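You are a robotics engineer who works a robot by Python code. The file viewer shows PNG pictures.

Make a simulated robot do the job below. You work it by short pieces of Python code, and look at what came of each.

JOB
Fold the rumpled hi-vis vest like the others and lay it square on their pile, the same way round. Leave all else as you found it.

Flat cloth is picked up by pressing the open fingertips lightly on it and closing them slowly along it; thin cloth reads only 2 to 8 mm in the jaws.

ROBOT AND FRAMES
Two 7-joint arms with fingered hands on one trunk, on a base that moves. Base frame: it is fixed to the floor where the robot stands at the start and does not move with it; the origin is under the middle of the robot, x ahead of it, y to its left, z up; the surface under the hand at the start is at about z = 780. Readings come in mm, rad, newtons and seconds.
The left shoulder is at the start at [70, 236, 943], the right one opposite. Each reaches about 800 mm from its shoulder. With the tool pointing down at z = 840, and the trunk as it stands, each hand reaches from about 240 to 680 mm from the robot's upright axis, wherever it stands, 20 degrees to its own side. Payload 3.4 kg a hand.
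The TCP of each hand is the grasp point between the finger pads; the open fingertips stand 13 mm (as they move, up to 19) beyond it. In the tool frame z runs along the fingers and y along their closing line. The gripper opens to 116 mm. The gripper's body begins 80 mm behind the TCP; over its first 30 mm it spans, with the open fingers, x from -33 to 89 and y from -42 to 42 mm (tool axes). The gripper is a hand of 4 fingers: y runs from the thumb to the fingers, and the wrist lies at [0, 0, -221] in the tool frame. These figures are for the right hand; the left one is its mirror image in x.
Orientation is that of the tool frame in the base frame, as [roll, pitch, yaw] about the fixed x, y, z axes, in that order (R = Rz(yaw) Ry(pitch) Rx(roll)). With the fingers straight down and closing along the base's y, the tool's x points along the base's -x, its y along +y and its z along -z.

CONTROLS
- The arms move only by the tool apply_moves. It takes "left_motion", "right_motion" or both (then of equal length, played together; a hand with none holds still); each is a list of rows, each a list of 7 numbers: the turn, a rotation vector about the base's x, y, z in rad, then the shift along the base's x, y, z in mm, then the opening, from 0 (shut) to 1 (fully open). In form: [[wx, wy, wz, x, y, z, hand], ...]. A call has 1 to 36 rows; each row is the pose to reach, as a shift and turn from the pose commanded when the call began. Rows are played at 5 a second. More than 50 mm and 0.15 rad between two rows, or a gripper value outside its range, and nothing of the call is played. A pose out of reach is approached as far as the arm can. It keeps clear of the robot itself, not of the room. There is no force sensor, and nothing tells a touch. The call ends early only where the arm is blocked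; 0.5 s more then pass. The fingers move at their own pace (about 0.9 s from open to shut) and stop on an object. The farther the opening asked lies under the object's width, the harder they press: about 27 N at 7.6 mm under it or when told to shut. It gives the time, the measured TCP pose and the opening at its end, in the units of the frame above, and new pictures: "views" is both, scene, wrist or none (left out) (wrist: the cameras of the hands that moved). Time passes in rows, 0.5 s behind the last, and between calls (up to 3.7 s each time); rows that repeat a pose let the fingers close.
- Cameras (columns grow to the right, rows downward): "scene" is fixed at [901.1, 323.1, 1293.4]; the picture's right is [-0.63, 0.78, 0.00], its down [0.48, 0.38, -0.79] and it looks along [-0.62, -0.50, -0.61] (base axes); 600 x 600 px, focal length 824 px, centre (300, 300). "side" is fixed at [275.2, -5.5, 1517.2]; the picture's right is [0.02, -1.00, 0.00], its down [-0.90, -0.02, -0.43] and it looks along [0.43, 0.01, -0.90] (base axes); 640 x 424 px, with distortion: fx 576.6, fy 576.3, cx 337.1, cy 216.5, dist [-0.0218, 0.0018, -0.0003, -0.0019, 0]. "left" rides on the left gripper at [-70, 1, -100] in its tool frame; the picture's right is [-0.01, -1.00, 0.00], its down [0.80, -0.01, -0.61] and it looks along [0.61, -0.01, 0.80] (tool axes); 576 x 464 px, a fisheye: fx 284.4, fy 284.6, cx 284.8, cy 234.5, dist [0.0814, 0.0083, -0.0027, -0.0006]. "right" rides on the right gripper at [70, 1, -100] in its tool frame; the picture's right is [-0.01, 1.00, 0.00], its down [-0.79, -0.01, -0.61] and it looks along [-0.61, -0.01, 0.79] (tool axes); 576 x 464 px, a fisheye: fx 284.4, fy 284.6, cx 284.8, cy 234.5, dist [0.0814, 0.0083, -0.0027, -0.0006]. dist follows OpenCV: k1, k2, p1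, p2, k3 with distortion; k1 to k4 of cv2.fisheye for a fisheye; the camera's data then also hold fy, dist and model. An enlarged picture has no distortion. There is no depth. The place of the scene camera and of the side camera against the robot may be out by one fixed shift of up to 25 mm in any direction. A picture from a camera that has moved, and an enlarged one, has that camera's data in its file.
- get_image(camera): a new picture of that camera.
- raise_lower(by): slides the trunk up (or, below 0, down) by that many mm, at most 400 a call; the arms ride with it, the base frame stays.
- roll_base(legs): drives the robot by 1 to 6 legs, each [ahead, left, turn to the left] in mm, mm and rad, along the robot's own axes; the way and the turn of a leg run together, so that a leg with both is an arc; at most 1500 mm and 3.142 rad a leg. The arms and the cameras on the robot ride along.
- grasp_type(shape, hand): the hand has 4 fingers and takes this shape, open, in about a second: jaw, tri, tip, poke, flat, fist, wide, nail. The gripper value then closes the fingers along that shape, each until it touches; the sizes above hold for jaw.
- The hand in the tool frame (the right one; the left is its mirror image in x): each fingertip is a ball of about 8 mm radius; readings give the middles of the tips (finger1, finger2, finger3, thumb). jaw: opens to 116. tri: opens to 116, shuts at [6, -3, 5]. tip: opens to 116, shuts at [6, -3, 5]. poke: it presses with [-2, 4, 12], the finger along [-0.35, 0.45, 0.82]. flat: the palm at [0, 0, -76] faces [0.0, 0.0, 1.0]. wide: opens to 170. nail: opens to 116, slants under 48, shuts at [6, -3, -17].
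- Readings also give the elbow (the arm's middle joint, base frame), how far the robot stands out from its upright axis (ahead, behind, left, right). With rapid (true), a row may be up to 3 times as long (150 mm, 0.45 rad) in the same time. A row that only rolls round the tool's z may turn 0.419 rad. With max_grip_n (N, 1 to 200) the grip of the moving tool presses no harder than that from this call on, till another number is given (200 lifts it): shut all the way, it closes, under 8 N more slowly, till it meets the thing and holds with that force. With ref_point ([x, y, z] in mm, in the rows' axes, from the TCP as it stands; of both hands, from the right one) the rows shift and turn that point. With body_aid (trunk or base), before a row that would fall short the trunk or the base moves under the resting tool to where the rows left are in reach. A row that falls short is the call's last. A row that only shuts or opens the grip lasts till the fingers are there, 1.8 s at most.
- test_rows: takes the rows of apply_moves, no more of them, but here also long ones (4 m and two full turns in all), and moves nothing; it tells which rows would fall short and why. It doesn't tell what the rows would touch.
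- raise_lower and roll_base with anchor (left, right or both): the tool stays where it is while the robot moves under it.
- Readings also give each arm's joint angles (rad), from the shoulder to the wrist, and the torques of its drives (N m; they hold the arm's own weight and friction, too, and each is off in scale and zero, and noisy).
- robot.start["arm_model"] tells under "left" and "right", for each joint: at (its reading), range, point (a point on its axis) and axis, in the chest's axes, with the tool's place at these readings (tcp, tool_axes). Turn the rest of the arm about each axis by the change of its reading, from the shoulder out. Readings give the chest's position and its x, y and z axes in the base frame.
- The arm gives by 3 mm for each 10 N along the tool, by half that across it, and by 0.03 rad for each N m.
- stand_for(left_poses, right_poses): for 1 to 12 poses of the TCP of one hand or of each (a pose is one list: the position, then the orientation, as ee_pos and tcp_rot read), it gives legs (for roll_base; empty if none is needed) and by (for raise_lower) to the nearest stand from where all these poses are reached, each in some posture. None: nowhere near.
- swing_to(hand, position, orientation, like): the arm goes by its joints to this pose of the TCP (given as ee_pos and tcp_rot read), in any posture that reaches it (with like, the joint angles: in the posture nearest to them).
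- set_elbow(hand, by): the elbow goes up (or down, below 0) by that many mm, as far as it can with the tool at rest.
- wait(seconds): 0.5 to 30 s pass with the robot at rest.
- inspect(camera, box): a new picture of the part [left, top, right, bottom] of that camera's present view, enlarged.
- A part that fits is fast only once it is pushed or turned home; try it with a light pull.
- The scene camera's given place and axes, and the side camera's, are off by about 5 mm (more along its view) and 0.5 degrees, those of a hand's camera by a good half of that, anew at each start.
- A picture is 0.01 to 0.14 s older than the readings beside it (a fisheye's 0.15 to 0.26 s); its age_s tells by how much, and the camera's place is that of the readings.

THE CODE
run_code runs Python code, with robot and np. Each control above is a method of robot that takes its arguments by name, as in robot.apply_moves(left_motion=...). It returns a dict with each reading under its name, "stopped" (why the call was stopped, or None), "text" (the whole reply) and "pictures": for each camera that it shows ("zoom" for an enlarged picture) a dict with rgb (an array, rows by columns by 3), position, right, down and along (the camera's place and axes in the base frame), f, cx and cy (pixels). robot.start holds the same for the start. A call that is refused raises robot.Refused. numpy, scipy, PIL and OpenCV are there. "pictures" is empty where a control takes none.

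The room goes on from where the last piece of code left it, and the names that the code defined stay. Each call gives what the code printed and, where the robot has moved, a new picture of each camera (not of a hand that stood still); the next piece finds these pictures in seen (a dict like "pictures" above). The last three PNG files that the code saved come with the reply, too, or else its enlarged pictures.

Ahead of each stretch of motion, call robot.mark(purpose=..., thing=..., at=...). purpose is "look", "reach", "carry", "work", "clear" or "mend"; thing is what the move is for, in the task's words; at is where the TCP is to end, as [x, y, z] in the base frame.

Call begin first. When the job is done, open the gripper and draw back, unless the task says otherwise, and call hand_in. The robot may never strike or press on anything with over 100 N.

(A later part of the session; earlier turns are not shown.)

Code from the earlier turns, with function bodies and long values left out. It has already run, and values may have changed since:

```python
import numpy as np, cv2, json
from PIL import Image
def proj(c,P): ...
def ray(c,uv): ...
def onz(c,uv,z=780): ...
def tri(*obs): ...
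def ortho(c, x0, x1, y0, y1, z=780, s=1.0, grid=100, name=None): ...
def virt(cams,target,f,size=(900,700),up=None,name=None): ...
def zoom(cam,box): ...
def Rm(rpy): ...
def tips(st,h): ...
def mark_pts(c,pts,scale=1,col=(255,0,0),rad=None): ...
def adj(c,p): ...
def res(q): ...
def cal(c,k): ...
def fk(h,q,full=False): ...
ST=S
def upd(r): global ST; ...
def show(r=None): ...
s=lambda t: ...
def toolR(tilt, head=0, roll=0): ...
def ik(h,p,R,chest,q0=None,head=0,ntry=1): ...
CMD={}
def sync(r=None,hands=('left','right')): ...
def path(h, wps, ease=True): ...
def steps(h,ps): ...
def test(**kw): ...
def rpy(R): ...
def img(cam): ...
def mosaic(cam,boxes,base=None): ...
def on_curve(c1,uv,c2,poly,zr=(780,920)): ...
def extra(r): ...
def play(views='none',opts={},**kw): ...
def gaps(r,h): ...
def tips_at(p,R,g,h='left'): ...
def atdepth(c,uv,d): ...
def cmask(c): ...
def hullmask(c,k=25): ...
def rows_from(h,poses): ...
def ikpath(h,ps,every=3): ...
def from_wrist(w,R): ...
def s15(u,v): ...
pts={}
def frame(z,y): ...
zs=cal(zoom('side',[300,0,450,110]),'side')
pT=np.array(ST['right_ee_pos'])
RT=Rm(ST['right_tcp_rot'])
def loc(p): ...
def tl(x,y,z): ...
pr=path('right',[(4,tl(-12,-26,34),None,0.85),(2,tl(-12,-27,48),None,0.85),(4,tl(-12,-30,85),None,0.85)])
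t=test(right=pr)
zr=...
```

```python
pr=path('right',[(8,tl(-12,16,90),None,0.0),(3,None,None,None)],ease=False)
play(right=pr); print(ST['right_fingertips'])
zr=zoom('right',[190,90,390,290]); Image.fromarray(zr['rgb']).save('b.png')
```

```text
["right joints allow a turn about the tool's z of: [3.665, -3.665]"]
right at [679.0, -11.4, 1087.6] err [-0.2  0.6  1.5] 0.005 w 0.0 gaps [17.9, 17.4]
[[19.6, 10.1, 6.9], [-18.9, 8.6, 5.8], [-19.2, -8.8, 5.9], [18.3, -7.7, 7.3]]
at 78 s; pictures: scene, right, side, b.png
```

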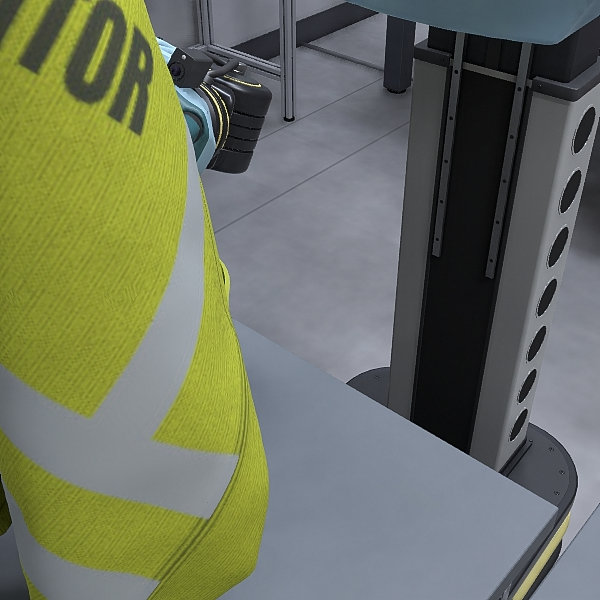

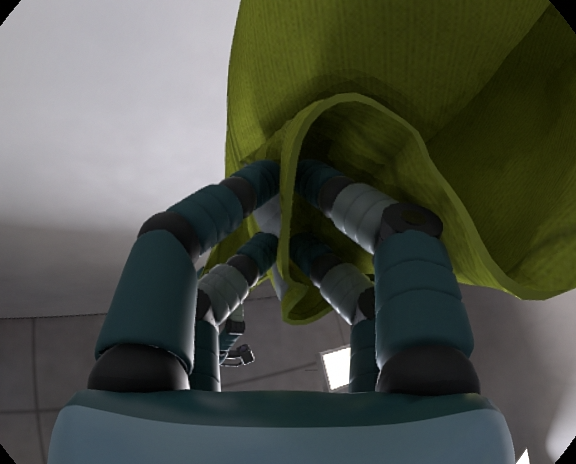

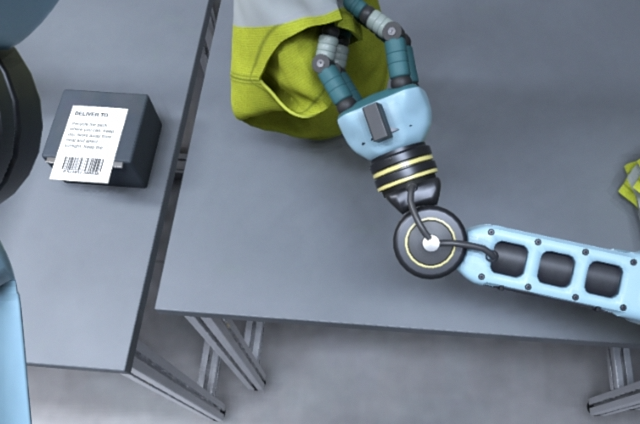

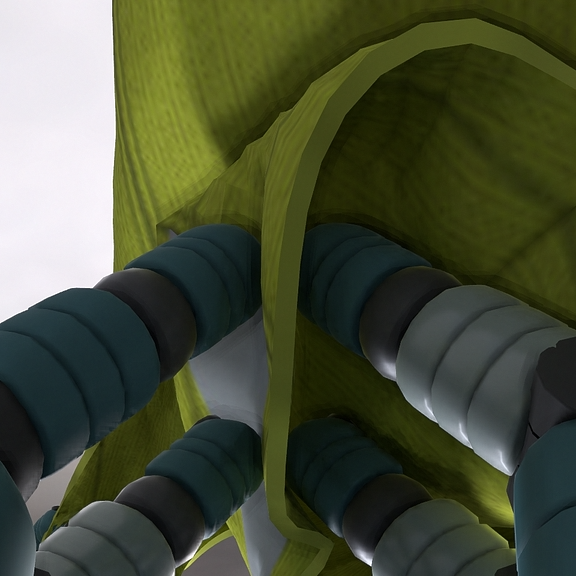

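```python
def arcpath(n,Lp0,Lp1,rel0,rel1,rmid):
    out=[]
    for i in range(1,n+1):
        u=s(i/n); L=np.array(Lp0)+(np.array(Lp1)-Lp0)*u
        a=rel0/np.linalg.norm(rel0); b=rel1/np.linalg.norm(rel1); om=np.arccos(a@b)
        d=(np.sin((1-u)*om)*a+np.sin(u*om)*b)/np.sin(om)
        r=np.linalg.norm(rel0)*(1-u)+np.linalg.norm(rel1)*u-rmid*np.sin(np.pi*u)
        out.append((L,L+d*r))
    return out
n=30
ap=arcpath(n,CMD['left'][0],[690,70,1310.],CMD['right'][0]-CMD['left'][0],np.array([0,-226.,0]),15)
ol=path('left',[(14,None,toolR(45,10,100),None),(16,None,toolR(52,0,0),None)])
for Rend,Rmid in ((toolR(95,70,140),toolR(108,45,195)),(toolR(90,70,140),toolR(115,45,195)),(toolR(90,65,150),toolR(100,40,200))):
    orr=path('right',[(15,None,Rmid,None),(15,None,Rend,None)])
    pl=[(ap[i][0],ol[i][1],0.0) for i in range(n)]; pr=[(ap[i][1],orr[i][1],0.0) for i in range(n)]
    t=test(left=pl,right=pr); ikpath('right',pr)
```

```text
left n 30 max step [3.274 0.114]
right n 30 max step [14.321  0.066]
every row is in reach
left fingertips at the last pose, as now bent (base frame): [[698.0, 52.0, 1315.0], [698.0, 90.0, 1315.0], [689.0, 90.0, 1303.0], [687.0, 52.0, 1301.0]]
right fingertips at the last pose, as now bent (base frame): [[711.0, -156.0, 1316.0], [684.0, -144.0, 1292.0], [674.0, -142.0, 1304.0], [701.0, -154.0, 1328.0]]
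  [ 679.  -13. 1086.] [ 1.02  0.35 -1.48  1.72 -1.01 -1.   -0.22] 0.0 [ 401. -385. 1027.]
  [ 679.  -23. 1090.] [ 1.07  0.44 -1.52  1.76 -1.04 -0.93 -0.28] 0.0 [ 401. -407. 1040.]
  [ 678.  -45. 1101.] [ 1.13  0.56 -1.54  1.82 -1.06 -0.85 -0.33] 0.0 [ 396. -438. 1059.]
  [ 678.  -72. 1120.] [ 1.21  0.7  -1.56  1.9  -1.08 -0.73 -0.37] 0.0 [ 385. -471. 1084.]
  [ 679. -100. 1148.] [ 1.31  0.83 -1.55  1.95 -1.09 -0.58 -0.39] 0.0 [ 370. -501. 1110.]
  [ 680. -124. 1183.] [ 1.39  0.94 -1.52  1.96 -1.21 -0.41 -0.33] 0.0 [ 354. -521. 1133.]
  [ 683. -142. 1222.] [ 1.58  0.99 -1.61  1.9  -1.63 -0.32  0.05] 0.0 [ 345. -531. 1165.]
  [ 686. -152. 1259.] [ 1.9   0.98 -1.86  1.8  -2.03 -0.39  0.45] 0.0 [ 340. -529. 1212.]
  [ 688. -156. 1289.] [ 2.11  0.92 -2.03  1.68 -2.28 -0.49  0.66] 0.0 [ 338. -519. 1248.]
  [ 690. -156. 1306.] [ 2.22  0.85 -2.13  1.56 -2.44 -0.61  0.74] 0.0 [ 339. -506. 1272.]
  [ 690. -156. 1310.] [ 2.26  0.81 -2.16  1.49 -2.53 -0.69  0.74] 0.0 [ 341. -498. 1282.]
left n 30 max step [3.274 0.114]
right n 30 max step [14.321  0.07 ]
every row is in reach
left fingertips at the last pose, as now bent (base frame): [[698.0, 52.0, 1315.0], [698.0, 90.0, 1315.0], [689.0, 90.0, 1303.0], [687.0, 52.0, 1301.0]]
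right fingertips at the last pose, as now bent (base frame): [[711.0, -156.0, 1315.0], [683.0, -146.0, 1292.0], [674.0, -142.0, 1303.0], [701.0, -153.0, 1328.0]]
  [ 679.  -13. 1086.] [ 1.02  0.35 -1.48  1.71 -1.02 -1.01 -0.21] 0.0 [ 401. -384. 1026.]
  [ 679.  -23. 1090.] [ 1.06  0.42 -1.52  1.73 -1.09 -0.96 -0.24] 0.0 [ 401. -403. 1037.]
  [ 678.  -45. 1101.] [ 1.11  0.53 -1.55  1.78 -1.15 -0.89 -0.27] 0.0 [ 397. -431. 1053.]
  [ 678.  -72. 1120.] [ 1.18  0.66 -1.56  1.85 -1.21 -0.8  -0.28] 0.0 [ 388. -462. 1075.]
  [ 679. -100. 1148.] [ 1.26  0.79 -1.56  1.89 -1.27 -0.69 -0.26] 0.0 [ 375. -491. 1099.]
  [ 680. -124. 1183.] [ 1.37  0.9  -1.56  1.91 -1.4  -0.55 -0.17] 0.0 [ 360. -514. 1126.]
  [ 683. -142. 1222.] [ 1.57  0.97 -1.64  1.86 -1.71 -0.43  0.11] 0.0 [ 349. -527. 1162.]
  [ 686. -152. 1259.] [ 1.88  0.97 -1.86  1.77 -2.07 -0.44  0.47] 0.0 [ 343. -527. 1210.]
  [ 688. -156. 1289.] [ 2.13  0.9  -2.06  1.65 -2.33 -0.53  0.72] 0.0 [ 339. -516. 1253.]
  [ 690. -156. 1306.] [ 2.28  0.82 -2.18  1.53 -2.51 -0.64  0.84] 0.0 [ 337. -501. 1284.]
  [ 690. -156. 1310.] [ 2.33  0.77 -2.23  1.46 -2.61 -0.71  0.86] 0.0 [ 337. -491. 1298.]
left n 30 max step [3.274 0.114]
right n 30 max step [14.321  0.063]
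every row is in reach
left fingertips at the last pose, as now bent (base frame): [[698.0, 52.0, 1315.0], [698.0, 90.0, 1315.0], [689.0, 90.0, 1303.0], [687.0, 52.0, 1301.0]]
right fingertips at the last pose, as now bent (base frame): [[711.0, -158.0, 1312.0], [681.0, -144.0, 1294.0], [674.0, -141.0, 1307.0], [704.0, -155.0, 1326.0]]
  [ 679.  -13. 1086.] [ 1.02  0.36 -1.48  1.73 -0.99 -1.   -0.23] 0.0 [ 401. -386. 1027.]
  [ 679.  -23. 1090.] [ 1.08  0.45 -1.51  1.79 -0.95 -0.93 -0.33] 0.0 [ 401. -409. 1043.]
  [ 678.  -45. 1101.] [ 1.15  0.57 -1.53  1.88 -0.89 -0.84 -0.43] 0.0 [ 397. -441. 1065.]
  [ 678.  -72. 1120.] [ 1.26  0.71 -1.56  1.97 -0.8  -0.73 -0.54] 0.0 [ 386. -475. 1094.]
  [ 679. -100. 1148.] [ 1.4   0.85 -1.59  2.04 -0.68 -0.6  -0.65] 0.0 [ 371. -504. 1129.]
  [ 680. -124. 1183.] [ 1.56  0.96 -1.62  2.05 -0.6  -0.42 -0.74] 0.0 [ 352. -525. 1160.]
  [ 683. -142. 1222.] [ 1.6   1.02 -1.54  1.99 -0.69 -0.18 -0.75] 0.0 [ 339. -535. 1170.]
  [ 686. -152. 1259.] [ 1.56  1.02 -1.36  1.88 -0.72  0.07 -0.85] 0.0 [ 339. -535. 1168.]
  [ 688. -156. 1289.] [ 1.56  0.97 -1.25  1.76 -0.71  0.3  -1.  ] 0.0 [ 348. -528. 1172.]
  [ 690. -156. 1306.] [ 1.59  0.91 -1.19  1.63 -0.71  0.49 -1.16] 0.0 [ 360. -517. 1178.]
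  [ 690. -156. 1310.] [ 1.6   0.87 -1.16  1.56 -0.71  0.61 -1.26] 0.0 [ 367. -510. 1181.]
at 80 s; pictures: scene, side
```

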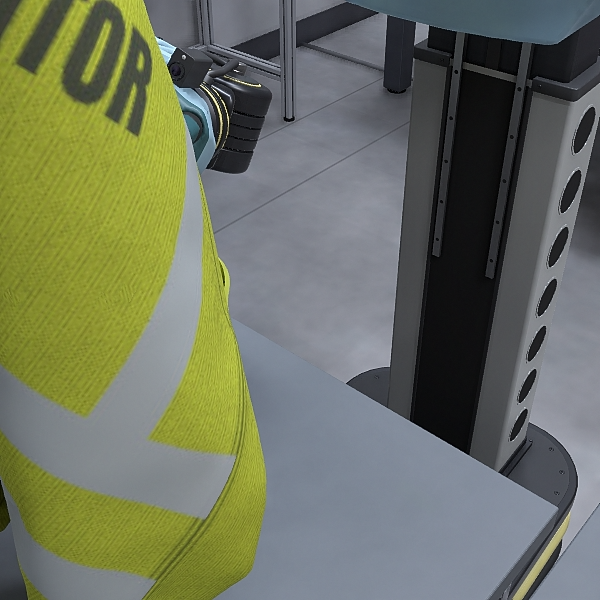

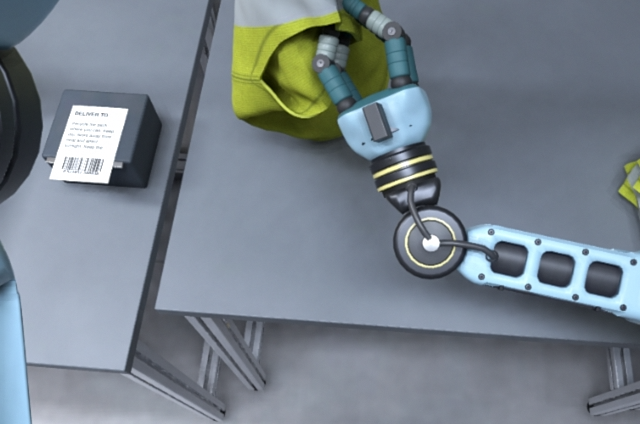

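```python
orr=path('right',[(15,None,toolR(100,40,200),None),(15,None,toolR(90,65,150),None)])
pl=[(ap[i][0],ol[i][1],0.0) for i in range(n)]; pr=[(ap[i][1],orr[i][1],0.0) for i in range(n)]
ext=[(np.array([780,-160,1280.]),toolR(90,60,145),0),(np.array([640,-160,1100.]),toolR(80,62,130),0),(np.array([480,-160,900.]),toolR(68,65,115),0),(np.array([420,-160,820.]),toolR(65,65,110),0)]
t=test(right=pr+ext)
if 'every row is in reach' in t['text']:
    robot.mark(purpose='work',thing='spread the vest by its two shoulders',at=[690,-156,1310])
    play(left=pl,right=pr); show()
```

```text
right n 34 max step [256.125   0.35 ]
every row is in reach
right fingertips at the last pose, as now bent (base frame): [[438.0, -154.0, 831.0], [419.0, -162.0, 799.0], [407.0, -154.0, 804.0], [426.0, -146.0, 836.0]]
["left joints allow a turn about the tool's z of: [3.84, -2.094]", "right joints allow a turn about the tool's z of: [5.236, -1.92]"]
left at [692.3, 70.2, 1310.6] err [2.3 0.2 0.6] 0.002 w 15.5 gaps [15.8, 15.1]
right at [689.6, -156.3, 1310.0] err [-0.4 -0.3  0. ] 0.01 w 0.0 gaps [16.0, 13.3]
left [ 692.3   70.2 1310.6] [2.235e+00 1.000e-03 1.570e+00] w 15.5 q [ 2.09  0.61 -1.33  1.54  1.25 -1.57  0.89] elb [ 376.  288. 1285.]
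right [ 689.6 -156.3 1310. ] [-1.56  -0.526 -0.44 ] w 0.0 q [ 1.53  0.86 -1.06  1.57 -0.8   0.63 -1.22] elb [ 368. -508. 1169.]
base [98.7, -83.2, -0.001] chest [104.6, -81.4, 1162.8] t 86.9
at 87 s; pictures: scene, right, left, side
```

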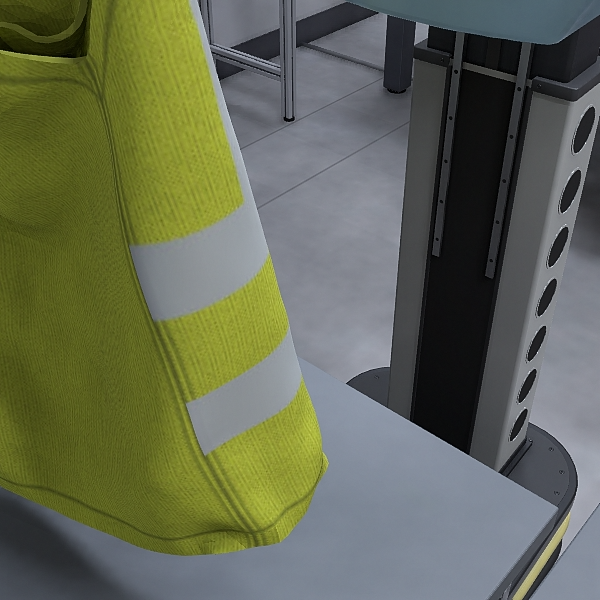

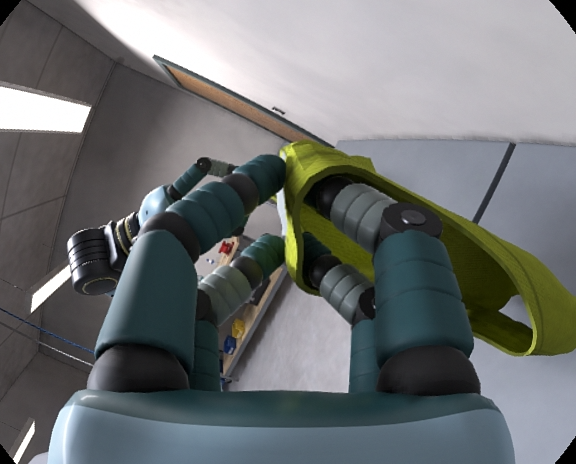

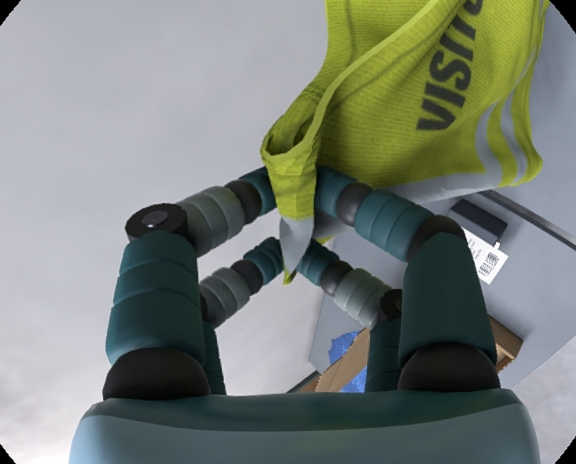

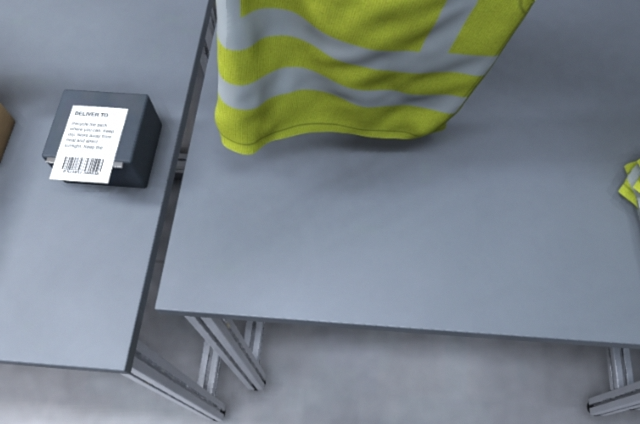

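```python
S5,_=img('side'); C5,_=img('scene'); L5,_=img('left'); R5,_=img('right')
zs=cal(zoom('side',[200,0,540,200]),'side')
ml=mosaic('left',[[250,0,420,170],[400,0,570,200]],L5)
VL=virt(ml,[690,-10,1130],650,size=(1000,900),name='b.png')
mr=mosaic('right',[[420,200,576,370]],R5)
Image.fromarray(np.hstack([cv2.resize(zs['rgb'],(907,600)),C5['rgb']])).save('a.png')
Image.fromarray(mr[1]['rgb']).save('c.png')
```

```text
at 90 s; pictures: b.png, a.png, c.png
```

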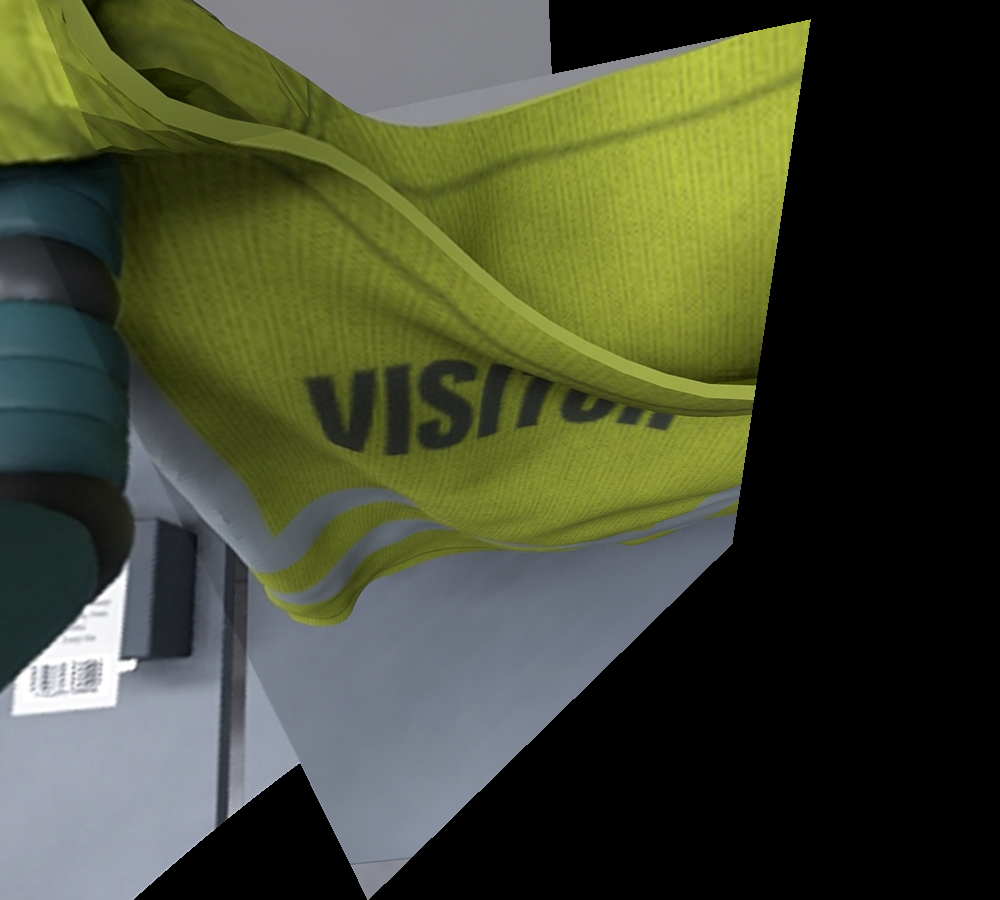

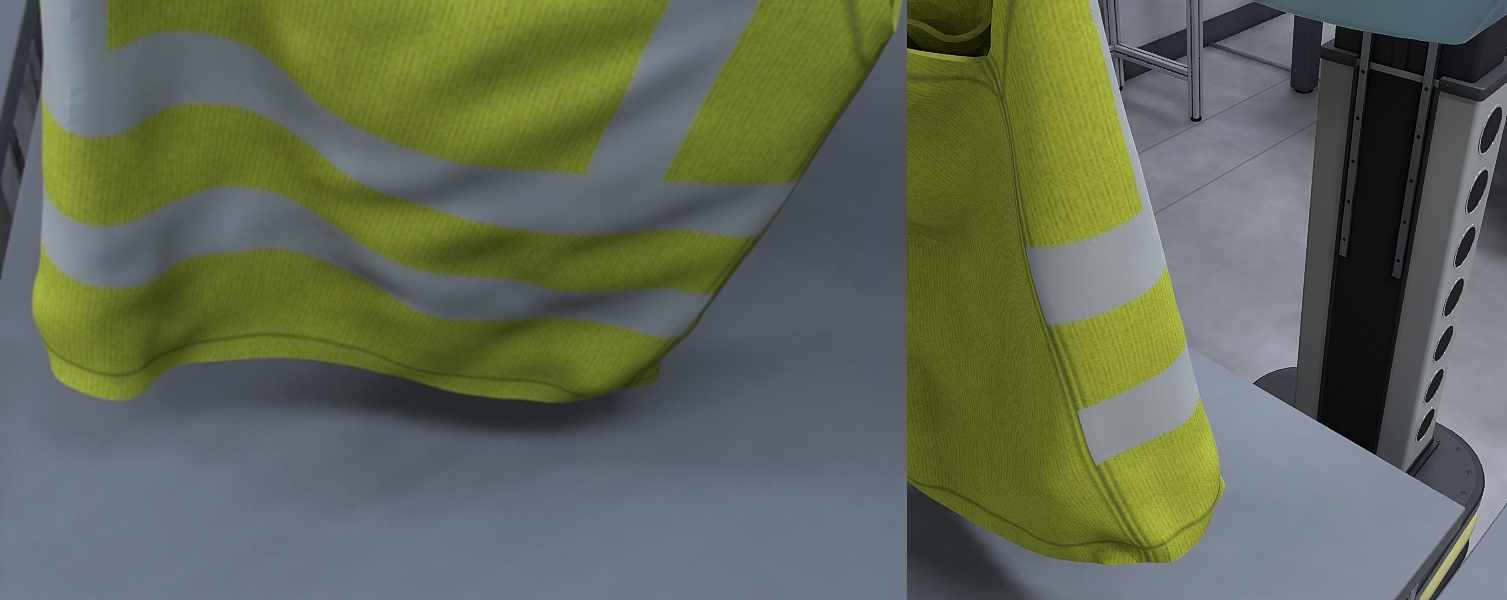

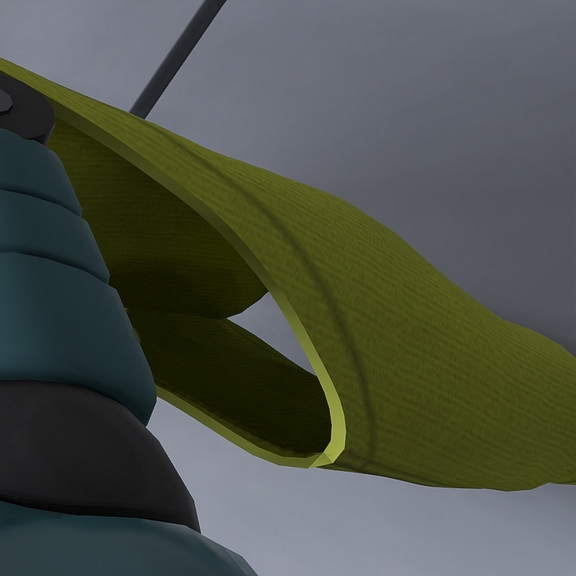

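```python
k=640/907
def sz(u,v): return (u*k,v*k*zs['rgb'].shape[0]/424*424/600/k if False else v*zs['rgb'].shape[0]/600)
print(zs['rgb'].shape)
print('V junction inner',tri((zs,sz(107,52)),(VL,(275,540))))
print('V band low',tri((zs,sz(45,115)),(C5,(268,252))), 'hem lobe',tri((zs,sz(120,400)),(VL,(325,625))))
print('hem corner',tri((zs,sz(35,290)),(C5,(318,483))))
for x_ in (660,680,700):
    for nm,uv in (('R junction inner',(590,175)),('R band seam',(796,184)),('R hem',(658,375)),('R armpit',(880,55))):
        r_=ray(zs,sz(*uv)); print(x_,nm,(zs['position']+r_*(x_-zs['position'][0])/r_[0]).round())
print('R armpit',tri((zs,sz(893,30)),(mr[1],(322,460))))
for d in (330,360,390,420):
    print(d,[atdepth(C5,uv,d).round().tolist() for uv in [(85,55),(122,247),(190,463),(245,560)]])
print('V letter',[ (VL['position']+ray(VL,(305,378))*d).round().tolist() for d in (230,250,270)])
```

```text
(422, 640, 3)
V junction inner (array([ 673.9,   91.3, 1096.3]), array([1.7, 1.7]))
V band low (array([ 672.2,  119.7, 1067.1]), array([0., 0.])) hem lobe (array([648.6, 113.5, 914.3]), array([2.7, 2.7]))
hem corner (array([683. , 152.7, 942.4]), array([5.2, 5.2]))
660 R junction inner [ 660.  -81. 1057.]
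660 R band seam [ 660. -157. 1055.]
660 R hem [ 660. -129.  928.]
660 R armpit [ 660. -168. 1119.]
680 R junction inner [ 680.  -85. 1034.]
680 R band seam [ 680. -165. 1032.]
680 R hem [ 680. -135.  898.]
680 R armpit [ 680. -176. 1099.]
700 R junction inner [ 700.  -88. 1011.]
700 R band seam [ 700. -173. 1009.]
700 R hem [ 700. -142.  868.]
700 R armpit [ 700. -185. 1079.]
R armpit (array([ 677.8, -176.7, 1112.1]), array([0.6, 0.6]))
330 [[710.0, 59.0, 1157.0], [738.0, 100.0, 1096.0], [762.0, 154.0, 1027.0], [766.0, 186.0, 996.0]]
360 [[693.0, 35.0, 1146.0], [722.0, 79.0, 1079.0], [748.0, 138.0, 1004.0], [754.0, 173.0, 971.0]]
390 [[675.0, 10.0, 1134.0], [707.0, 58.0, 1062.0], [735.0, 122.0, 981.0], [741.0, 160.0, 945.0]]
420 [[657.0, -14.0, 1123.0], [691.0, 38.0, 1046.0], [722.0, 107.0, 958.0], [728.0, 147.0, 919.0]]
V letter [[711.0, 53.0, 1171.0], [720.0, 58.0, 1154.0], [728.0, 63.0, 1136.0]]
at 90 s; pictures: none, as the robot has not moved
```

```python
robot.mark(purpose='work',thing='level the hanging vest before laying it flat',at=[700,70,1268])
pl=path('left',[(8,[700,70,1268],toolR(65,0,0),None)])
pr=path('right',[(8,[700,-158,1325],toolR(92,65,145),None)])
t=test(left=pl,right=pr)
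if 'every row is in reach' in t['text']:
    play(left=pl,right=pr)
```

```text
left n 8 max step [7.926 0.028]
right n 8 max step [3.33  0.012]
every row is in reach
left fingertips at the last pose, as now bent (base frame): [[706.0, 52.0, 1274.0], [707.0, 90.0, 1274.0], [700.0, 90.0, 1261.0], [699.0, 53.0, 1259.0]]
right fingertips at the last pose, as now bent (base frame): [[721.0, -160.0, 1329.0], [693.0, -146.0, 1308.0], [685.0, -144.0, 1319.0], [714.0, -159.0, 1342.0]]
["left joints allow a turn about the tool's z of: [4.189, -2.967]", "right joints allow a turn about the tool's z of: [5.411, -1.745]"]
left at [701.7, 69.9, 1267.6] err [ 1.7 -0.1 -0.4] 0.008 w 15.3 gaps [15.8, 15.1]
right at [699.4, -156.9, 1325.7] err [-0.6  1.1  0.7] 0.008 w 0.0 gaps [16.0, 13.3]
at 92 s; pictures: scene, right, left, side
```

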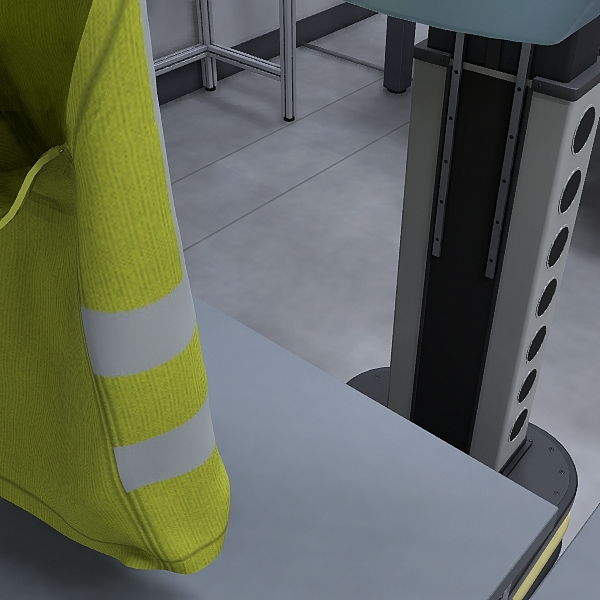

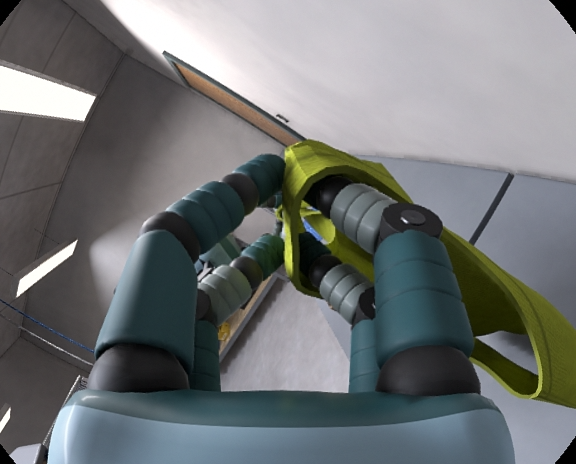

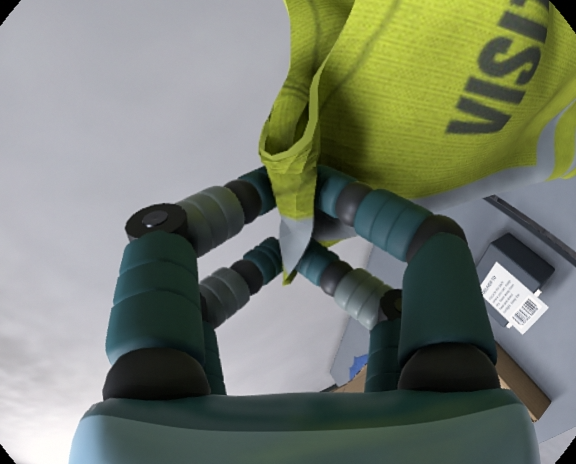

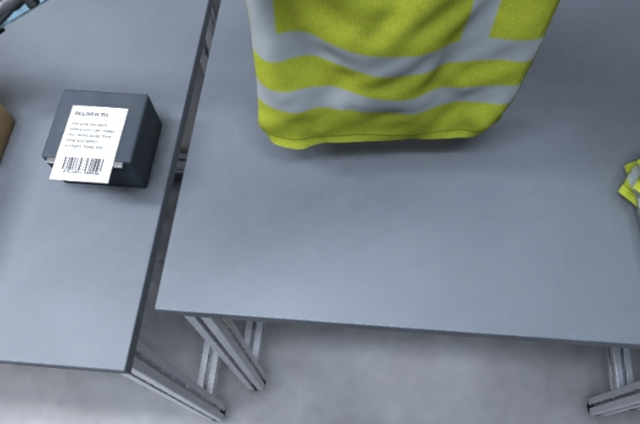

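```python
def lay_wps(xf,xn):
    L=[(9,[xf+5,59,1215],toolR(85,-3,0),None),(3,[xf-25,60,1170],None,None),(13,[xn+190,75,930],toolR(62,-15,0),None),(8,[xn+62,80,812],toolR(42,-15,0),None)]
    R=[(9,[xf-5,-169,1272],toolR(92,58,145),None),(3,[xf-35,-168,1227],None,None),(13,[xn+165,-153,980],toolR(78,65,125),None),(8,[xn-5,-148,825],toolR(65,70,105),None)]
    return L,R
def ikseq(h,wps,chest):
    q=None
    for n_,p,R,g in wps:
        if R is not None: R_=R
        q,e,el=ik(h,p,R_,np.array(chest,float),q); w=np.array(p)-221*R_[:,2]; print(' ',h,np.round(p),q.round(2),round(e,1),'elb',el.round(),'wrist',w.round())
for bx,cz,xf,xn in((220,1163,965,475),(200,1200,950,465)):
    print(bx,cz); L,R=lay_wps(xf,xn); ikseq('left',L,[bx+4,-81,cz]); ikseq('right',R,[bx+4,-81,cz])
```

```text
220 1163
  left [ 970   59 1215] [ 1.69  0.58 -1.53  1.44  0.32 -0.84  1.32] 0.0 elb [ 533.  281. 1194.] wrist [ 750.   71. 1234.]
  left [ 940   60 1170] [ 1.61  0.67 -1.54  1.63  0.18 -0.92  1.44] 0.0 elb [ 522.  303. 1173.] wrist [ 720.   72. 1189.]
  left [665  75 930] [ 1.65  1.15 -2.28  2.5  -0.16 -1.06  1.77] 9.2 elb [ 424.  396. 1156.] wrist [ 477.  126. 1034.]
  left [537  80 812] [ 1.45  0.93 -2.56  2.5  -0.24 -1.27  1.96] 20.1 elb [ 464.  364. 1119.] wrist [394. 118. 976.]
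  right [ 960 -169 1272] [ 1.55  0.38 -0.97  0.69 -0.77  0.83 -1.74] 0.0 elb [ 554. -396. 1174.] wrist [ 843. -356. 1264.]
  right [ 930 -168 1227] [ 1.37  0.56 -0.98  1.07 -0.77  0.67 -1.69] 0.0 elb [ 534. -442. 1132.] wrist [ 813. -355. 1219.]
  right [ 640 -153  980] [ 0.49  1.3  -0.95  2.28 -0.76  0.2  -2.28] 0.0 elb [ 351. -574. 1086.] wrist [ 549. -349. 1026.]
  right [ 470 -148  825] [ 0.34  1.36 -1.48  2.38 -1.74 -0.09 -2.19] 0.0 elb [ 321. -579. 1085.] wrist [ 401. -336.  918.]
200 1200
  left [ 955   59 1215] [ 1.62  0.58 -1.54  1.44  0.22 -0.82  1.4 ] 0.0 elb [ 515.  281. 1214.] wrist [ 735.   71. 1234.]
  left [ 925   60 1170] [ 1.53  0.66 -1.55  1.61  0.08 -0.9   1.51] 0.0 elb [ 504.  301. 1192.] wrist [ 705.   72. 1189.]
  left [655  75 930] [ 1.17  1.19 -1.89  2.42 -0.25 -1.02  1.65] 0.0 elb [ 385.  399. 1143.] wrist [ 467.  126. 1034.]
  left [527  80 812] [ 0.95  1.14 -2.07  2.44 -0.27 -1.14  1.66] 0.0 elb [ 376.  392. 1110.] wrist [384. 118. 976.]
  right [ 945 -169 1272] [ 1.47  0.37 -0.95  0.7  -0.75  0.82 -1.82] 0.0 elb [ 534. -396. 1192.] wrist [ 828. -356. 1264.]
  right [ 915 -168 1227] [ 1.29  0.54 -0.95  1.05 -0.75  0.68 -1.79] 0.0 elb [ 513. -438. 1150.] wrist [ 798. -355. 1219.]
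  right [ 630 -153  980] [ 0.35  1.19 -0.86  2.17 -0.78  0.26 -2.38] 0.0 elb [ 330. -562. 1091.] wrist [ 539. -349. 1026.]
  right [ 460 -148  825] [-0.29  1.17 -0.82  2.23 -1.07  0.14 -2.99] 0.0 elb [ 254. -560. 1073.] wrist [ 391. -336.  918.]
at 92 s; pictures: none, as the robot has not moved
```

```python
robot.mark(purpose='work',thing='lay the vest flat on the table, print down',at=[470,-148,825])
upd(robot.raise_lower(by=55)); upd(robot.roll_base(legs=[[100,5,0]])); show(); sync()
def lay_wps(xf,xn):
    L=[(10,[xf+5,59,1218],toolR(85,-3,0),None),(4,[xf-35,60,1172],None,None),(13,[xn+195,75,935],toolR(58,-12,0),None),(9,[xn+62,80,815],toolR(38,-12,0),None)]
    R=[(10,[xf-5,-169,1275],toolR(92,56,145),None),(4,[xf-45,-168,1229],None,None),(13,[xn+170,-153,985],toolR(78,65,128),None),(9,[xn-5,-148,827],toolR(66,72,110),None)]
    return L,R
L,R=lay_wps(955,472)
pl=path('left',L); pr=path('right',R)
t=test(left=pl,right=pr); ikpath('right',pr,4); ikpath('left',pl,4)
```

```text
left [ 806.    73.3 1321.5] [2.019 0.003 1.567] w 15.3 q [ 1.99  0.76 -1.42  1.85  0.98 -1.38  1.11] elb [ 469.  329. 1307.]
right [ 802.8 -152.8 1378.2] [-1.519 -0.608 -0.469] w 0.0 q [ 1.52  0.81 -1.02  1.51 -0.8   0.65 -1.32] elb [ 476. -494. 1224.]
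base [199.7, -70.0, -0.002] chest [205.9, -75.8, 1218.4] t 95.5
left n 36 max step [29.877  0.039]
right n 36 max step [34.709  0.047]
every row is in reach
left fingertips at the last pose, as now bent (base frame): [[533.0, 60.0, 819.0], [542.0, 97.0, 820.0], [530.0, 100.0, 811.0], [521.0, 64.0, 809.0]]
right fingertips at the last pose, as now bent (base frame): [[482.0, -141.0, 840.0], [464.0, -151.0, 807.0], [452.0, -146.0, 812.0], [470.0, -136.0, 846.0]]
  [ 807. -153. 1376.] [ 1.52  0.8  -1.03  1.49 -0.81  0.64 -1.32] 0.0 [ 481. -492. 1223.]
  [ 876. -161. 1340.] [ 1.47  0.64 -1.01  1.2  -0.8   0.68 -1.51] 0.0 [ 507. -456. 1211.]
  [ 946. -169. 1287.] [ 1.45  0.41 -0.95  0.76 -0.76  0.78 -1.79] 0.0 [ 533. -399. 1204.]
  [ 923. -168. 1242.] [ 1.29  0.54 -0.95  1.05 -0.76  0.65 -1.78] 0.0 [ 514. -433. 1166.]
  [ 862. -166. 1181.] [ 1.09  0.75 -0.96  1.41 -0.78  0.54 -1.82] 0.0 [ 473. -480. 1134.]
  [ 776. -160. 1104.] [ 0.83  0.95 -0.94  1.77 -0.78  0.43 -1.96] 0.0 [ 416. -521. 1112.]
  [ 684. -155. 1023.] [ 0.49  1.1  -0.87  2.02 -0.77  0.34 -2.22] 0.0 [ 357. -546. 1101.]
  [ 596. -151.  943.] [ 0.1   1.15 -0.77  2.15 -0.77  0.3  -2.58] 0.0 [ 306. -554. 1092.]
  [ 499. -149.  856.] [-0.31  1.09 -0.68  2.14 -0.84  0.3  -2.99] 0.0 [ 252. -546. 1076.]
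  [ 467. -148.  827.] [-0.38  1.07 -0.69  2.13 -1.04  0.29 -2.99] 0.0 [ 240. -543. 1074.]
  [ 810.   73. 1320.] [ 1.97  0.76 -1.43  1.85  0.94 -1.34  1.12] 0.0 [ 472.  328. 1307.]
  [ 883.   66. 1283.] [ 1.83  0.69 -1.52  1.7   0.64 -1.09  1.2 ] 0.0 [ 493.  313. 1278.]
  [ 956.   59. 1230.] [ 1.64  0.56 -1.56  1.43  0.28 -0.84  1.38] 0.0 [ 518.  282. 1238.]
  [ 933.   60. 1185.] [ 1.54  0.63 -1.57  1.57  0.07 -0.89  1.53] 0.0 [ 510.  299. 1211.]
  [ 872.   62. 1124.] [ 1.48  0.78 -1.62  1.85  0.08 -0.98  1.54] 0.0 [ 486.  332. 1198.]
  [ 789.   68. 1046.] [ 1.38  0.94 -1.7   2.13  0.05 -1.05  1.58] 0.0 [ 453.  365. 1181.]
  [704.  73. 968.] [ 1.25  1.06 -1.82  2.32 -0.06 -1.09  1.62] 0.0 [ 421.  385. 1163.]
  [630.  77. 901.] [ 1.13  1.1  -1.93  2.4  -0.16 -1.13  1.65] 0.0 [ 403.  392. 1146.]
  [557.  79. 836.] [ 0.98  1.07 -2.04  2.39 -0.24 -1.19  1.71] 0.0 [ 395.  387. 1123.]
  [534.  80. 815.] [ 0.97  1.05 -2.05  2.39 -0.13 -1.19  1.68] 0.0 [ 397.  384. 1119.]
at 96 s; pictures: scene, right, left, side
```

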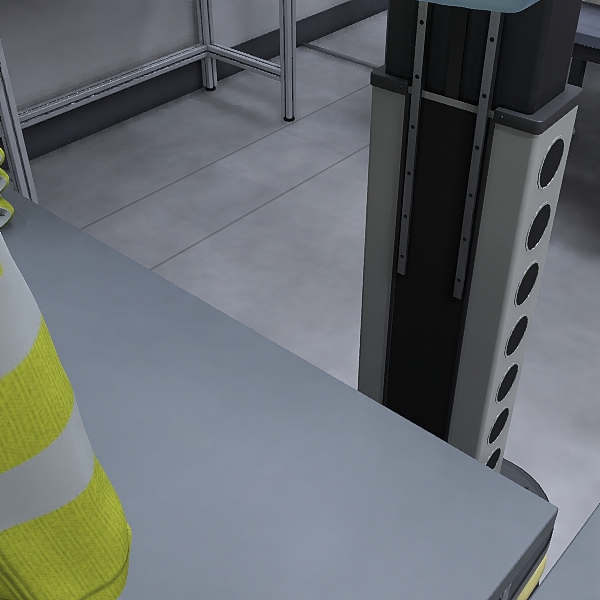

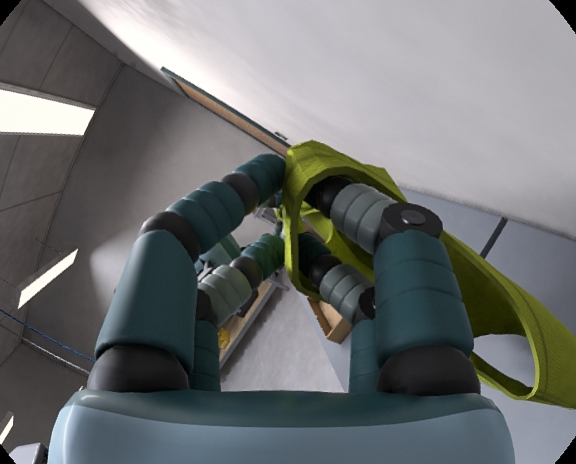

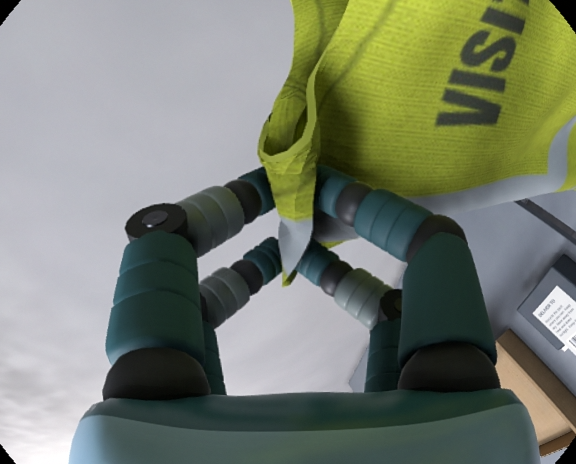

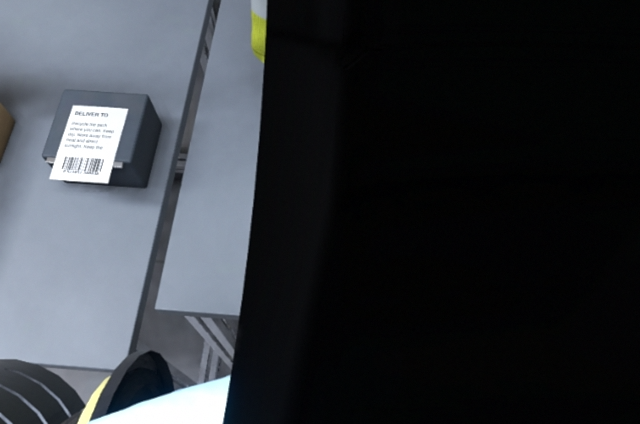

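```python
play(left=pl,right=pr); show()
```

```text
["left joints allow a turn about the tool's z of: [5.061, -3.142]", "right joints allow a turn about the tool's z of: [6.283, -0.175]"]
left at [531.2, 80.4, 817.4] err [-2.8  0.4  2.4] 0.004 w 14.2 gaps [16.6, 15.7]
right at [463.1, -147.4, 827.8] err [-3.9  0.6  0.8] 0.003 w 0.0 gaps [15.7, 13.3]
left [531.2  80.4 817.4] [2.476 0.003 1.359] w 14.2 q [ 0.96  1.06 -2.04  2.4  -0.15 -1.19  1.67] elb [ 392.  387. 1119.]
right [ 463.1 -147.4  827.8] [-2.491 -1.03   0.531] w 0.0 q [-0.49  1.   -0.55  2.14 -1.24  0.37 -2.86] elb [ 213. -531. 1059.]
base [199.7, -70.0, -0.002] chest [202.1, -74.9, 1217.4] t 108.4
at 108 s; pictures: scene, right, left, side
```

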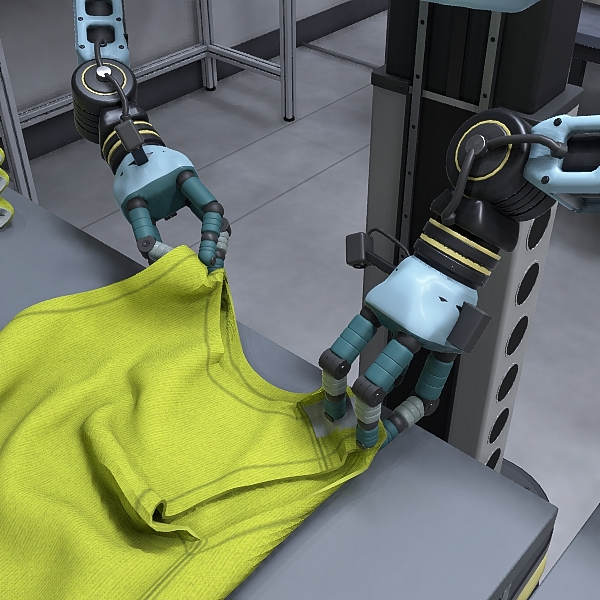

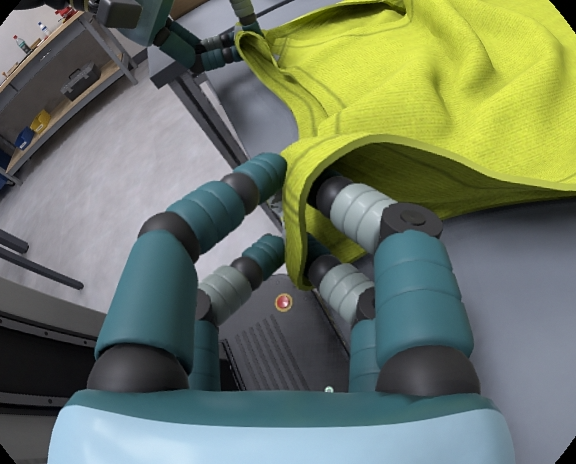

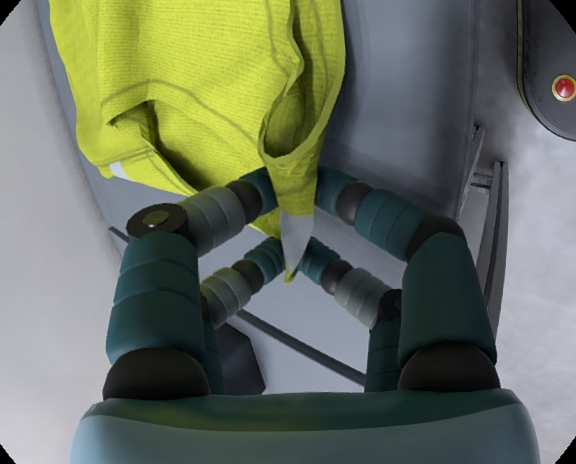

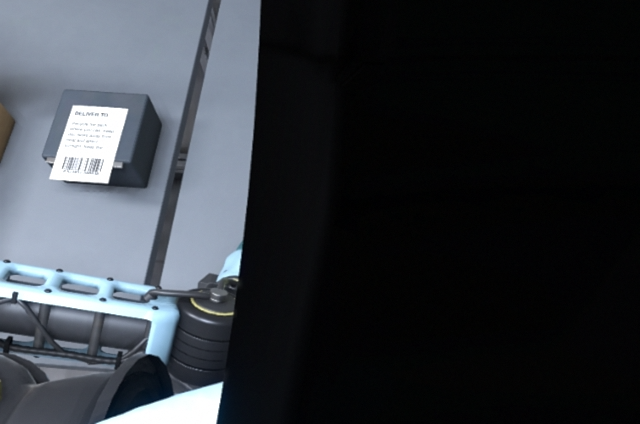

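```python
mc=mosaic('scene',[[130,330,430,600],[0,230,300,500]])
Image.fromarray(mc[1]['rgb']).save('a.png')
L6,_=img('left'); R6,_=img('right')
ims=[ortho(mc[0],400,1000,-300,250,z=790,s=1,grid=50),ortho(L6,400,1000,-300,250,z=790,s=1,grid=50),ortho(R6,400,1000,-300,250,z=790,s=1,grid=50)]
Image.fromarray(np.hstack(ims)).save('b.png')
```

```text
at 108 s; pictures: a.png, b.png
```

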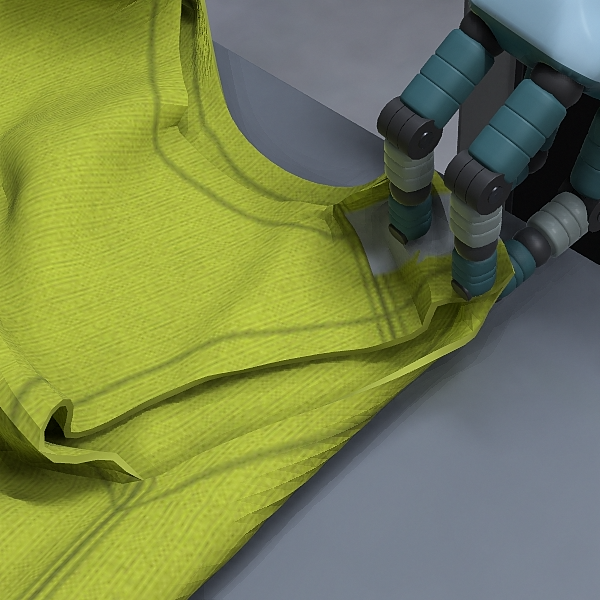

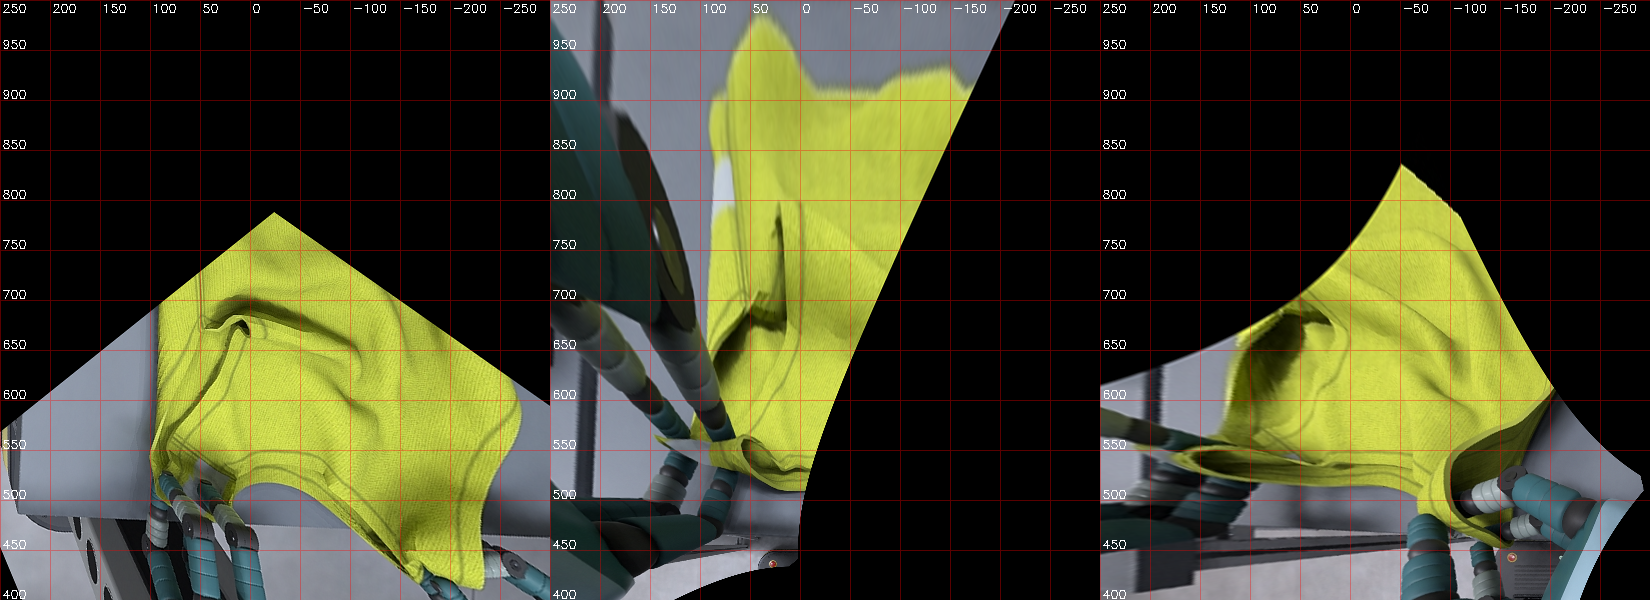

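```python
robot.mark(purpose='mend',thing='left shoulder seam of the vest, to even out its front and back',at=[548,45,800])
pl=path('left',[(3,[532,80,821],None,0.35),(4,[495,86,868],toolR(30,-15,0),0.45),(5,[535,52,885],toolR(0,-20,0),0.45)])
t=test(left=pl)
if 'every row is in reach' in t['text']:
    play(left=pl); show()
```

```text
left n 12 max step [19.373  0.106]
left hand would fall short: row 5, 6, 7, 8, 9, 10 (row 5: joint 4 at its end (1 is at the shoulder); short by 7.0 mm and 0.017 rad; another posture of the arm reaches the last pose; with body_aid the robot looks for a place from which the rows are in reach)
left fingertips at the last pose, as now bent (base frame): [[532.0, 32.0, 885.0], [546.0, 67.0, 884.0], [532.0, 73.0, 884.0], [516.0, 39.0, 884.0]]
at 108 s; pictures: scene, side
```

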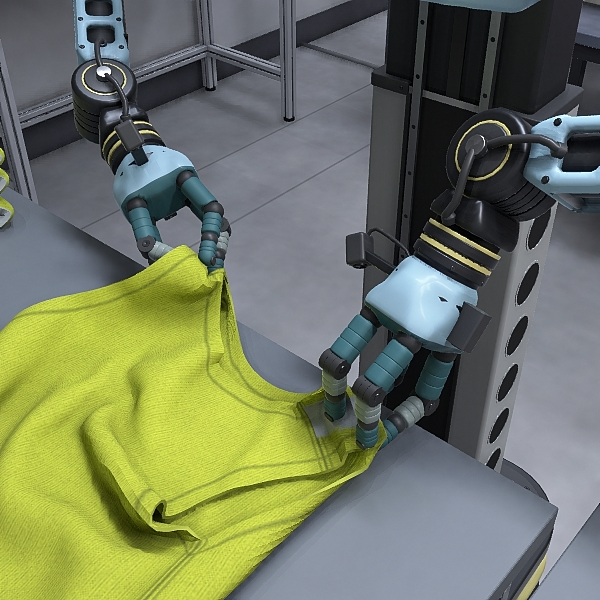

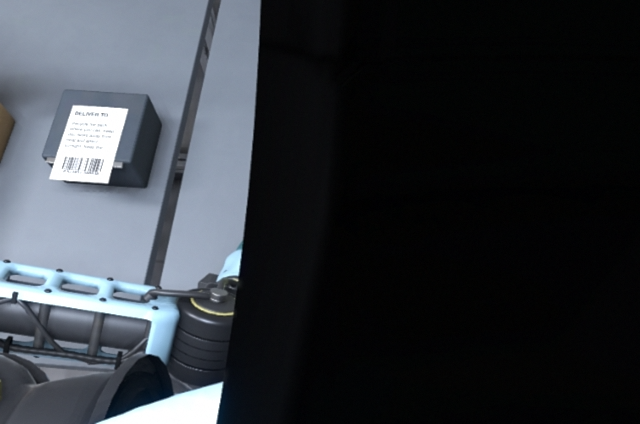

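```python
pl=path('left',[(3,[532,80,821],toolR(33,-12,0),0.35),(4,[497,84,856],toolR(12,-15,0),0.45),(5,[533,52,880],toolR(0,-20,0),0.45)])
t=test(left=pl)
if 'every row is in reach' in t['text']:
    play(left=pl); show()
```

```text
left n 12 max step [15.852  0.093]
every row is in reach
left fingertips at the last pose, as now bent (base frame): [[530.0, 32.0, 880.0], [544.0, 67.0, 879.0], [530.0, 73.0, 879.0], [514.0, 39.0, 879.0]]
["left joints allow a turn about the tool's z of: [4.189, -1.92]"]
left at [528.4, 52.2, 881.0] err [-4.6  0.2  1. ] 0.006 w 51.6 gaps [69.2, 68.1]
left [528.4  52.2 881. ] [ 3.137e+00 -2.000e-03  1.219e+00] w 51.6 q [ 1.35  0.84 -1.78  2.26  1.21 -1.38  1.12] elb [ 470.  345. 1168.]
right [ 463.2 -146.8  828.7] [-2.491 -1.033  0.532] w 0.0 q [-0.49  1.   -0.55  2.14 -1.24  0.37 -2.86] elb [ 214. -534. 1063.]
base [199.7, -70.0, -0.002] chest [202.5, -75.6, 1218.1] t 111.4
at 111 s; pictures: scene, left, side
```

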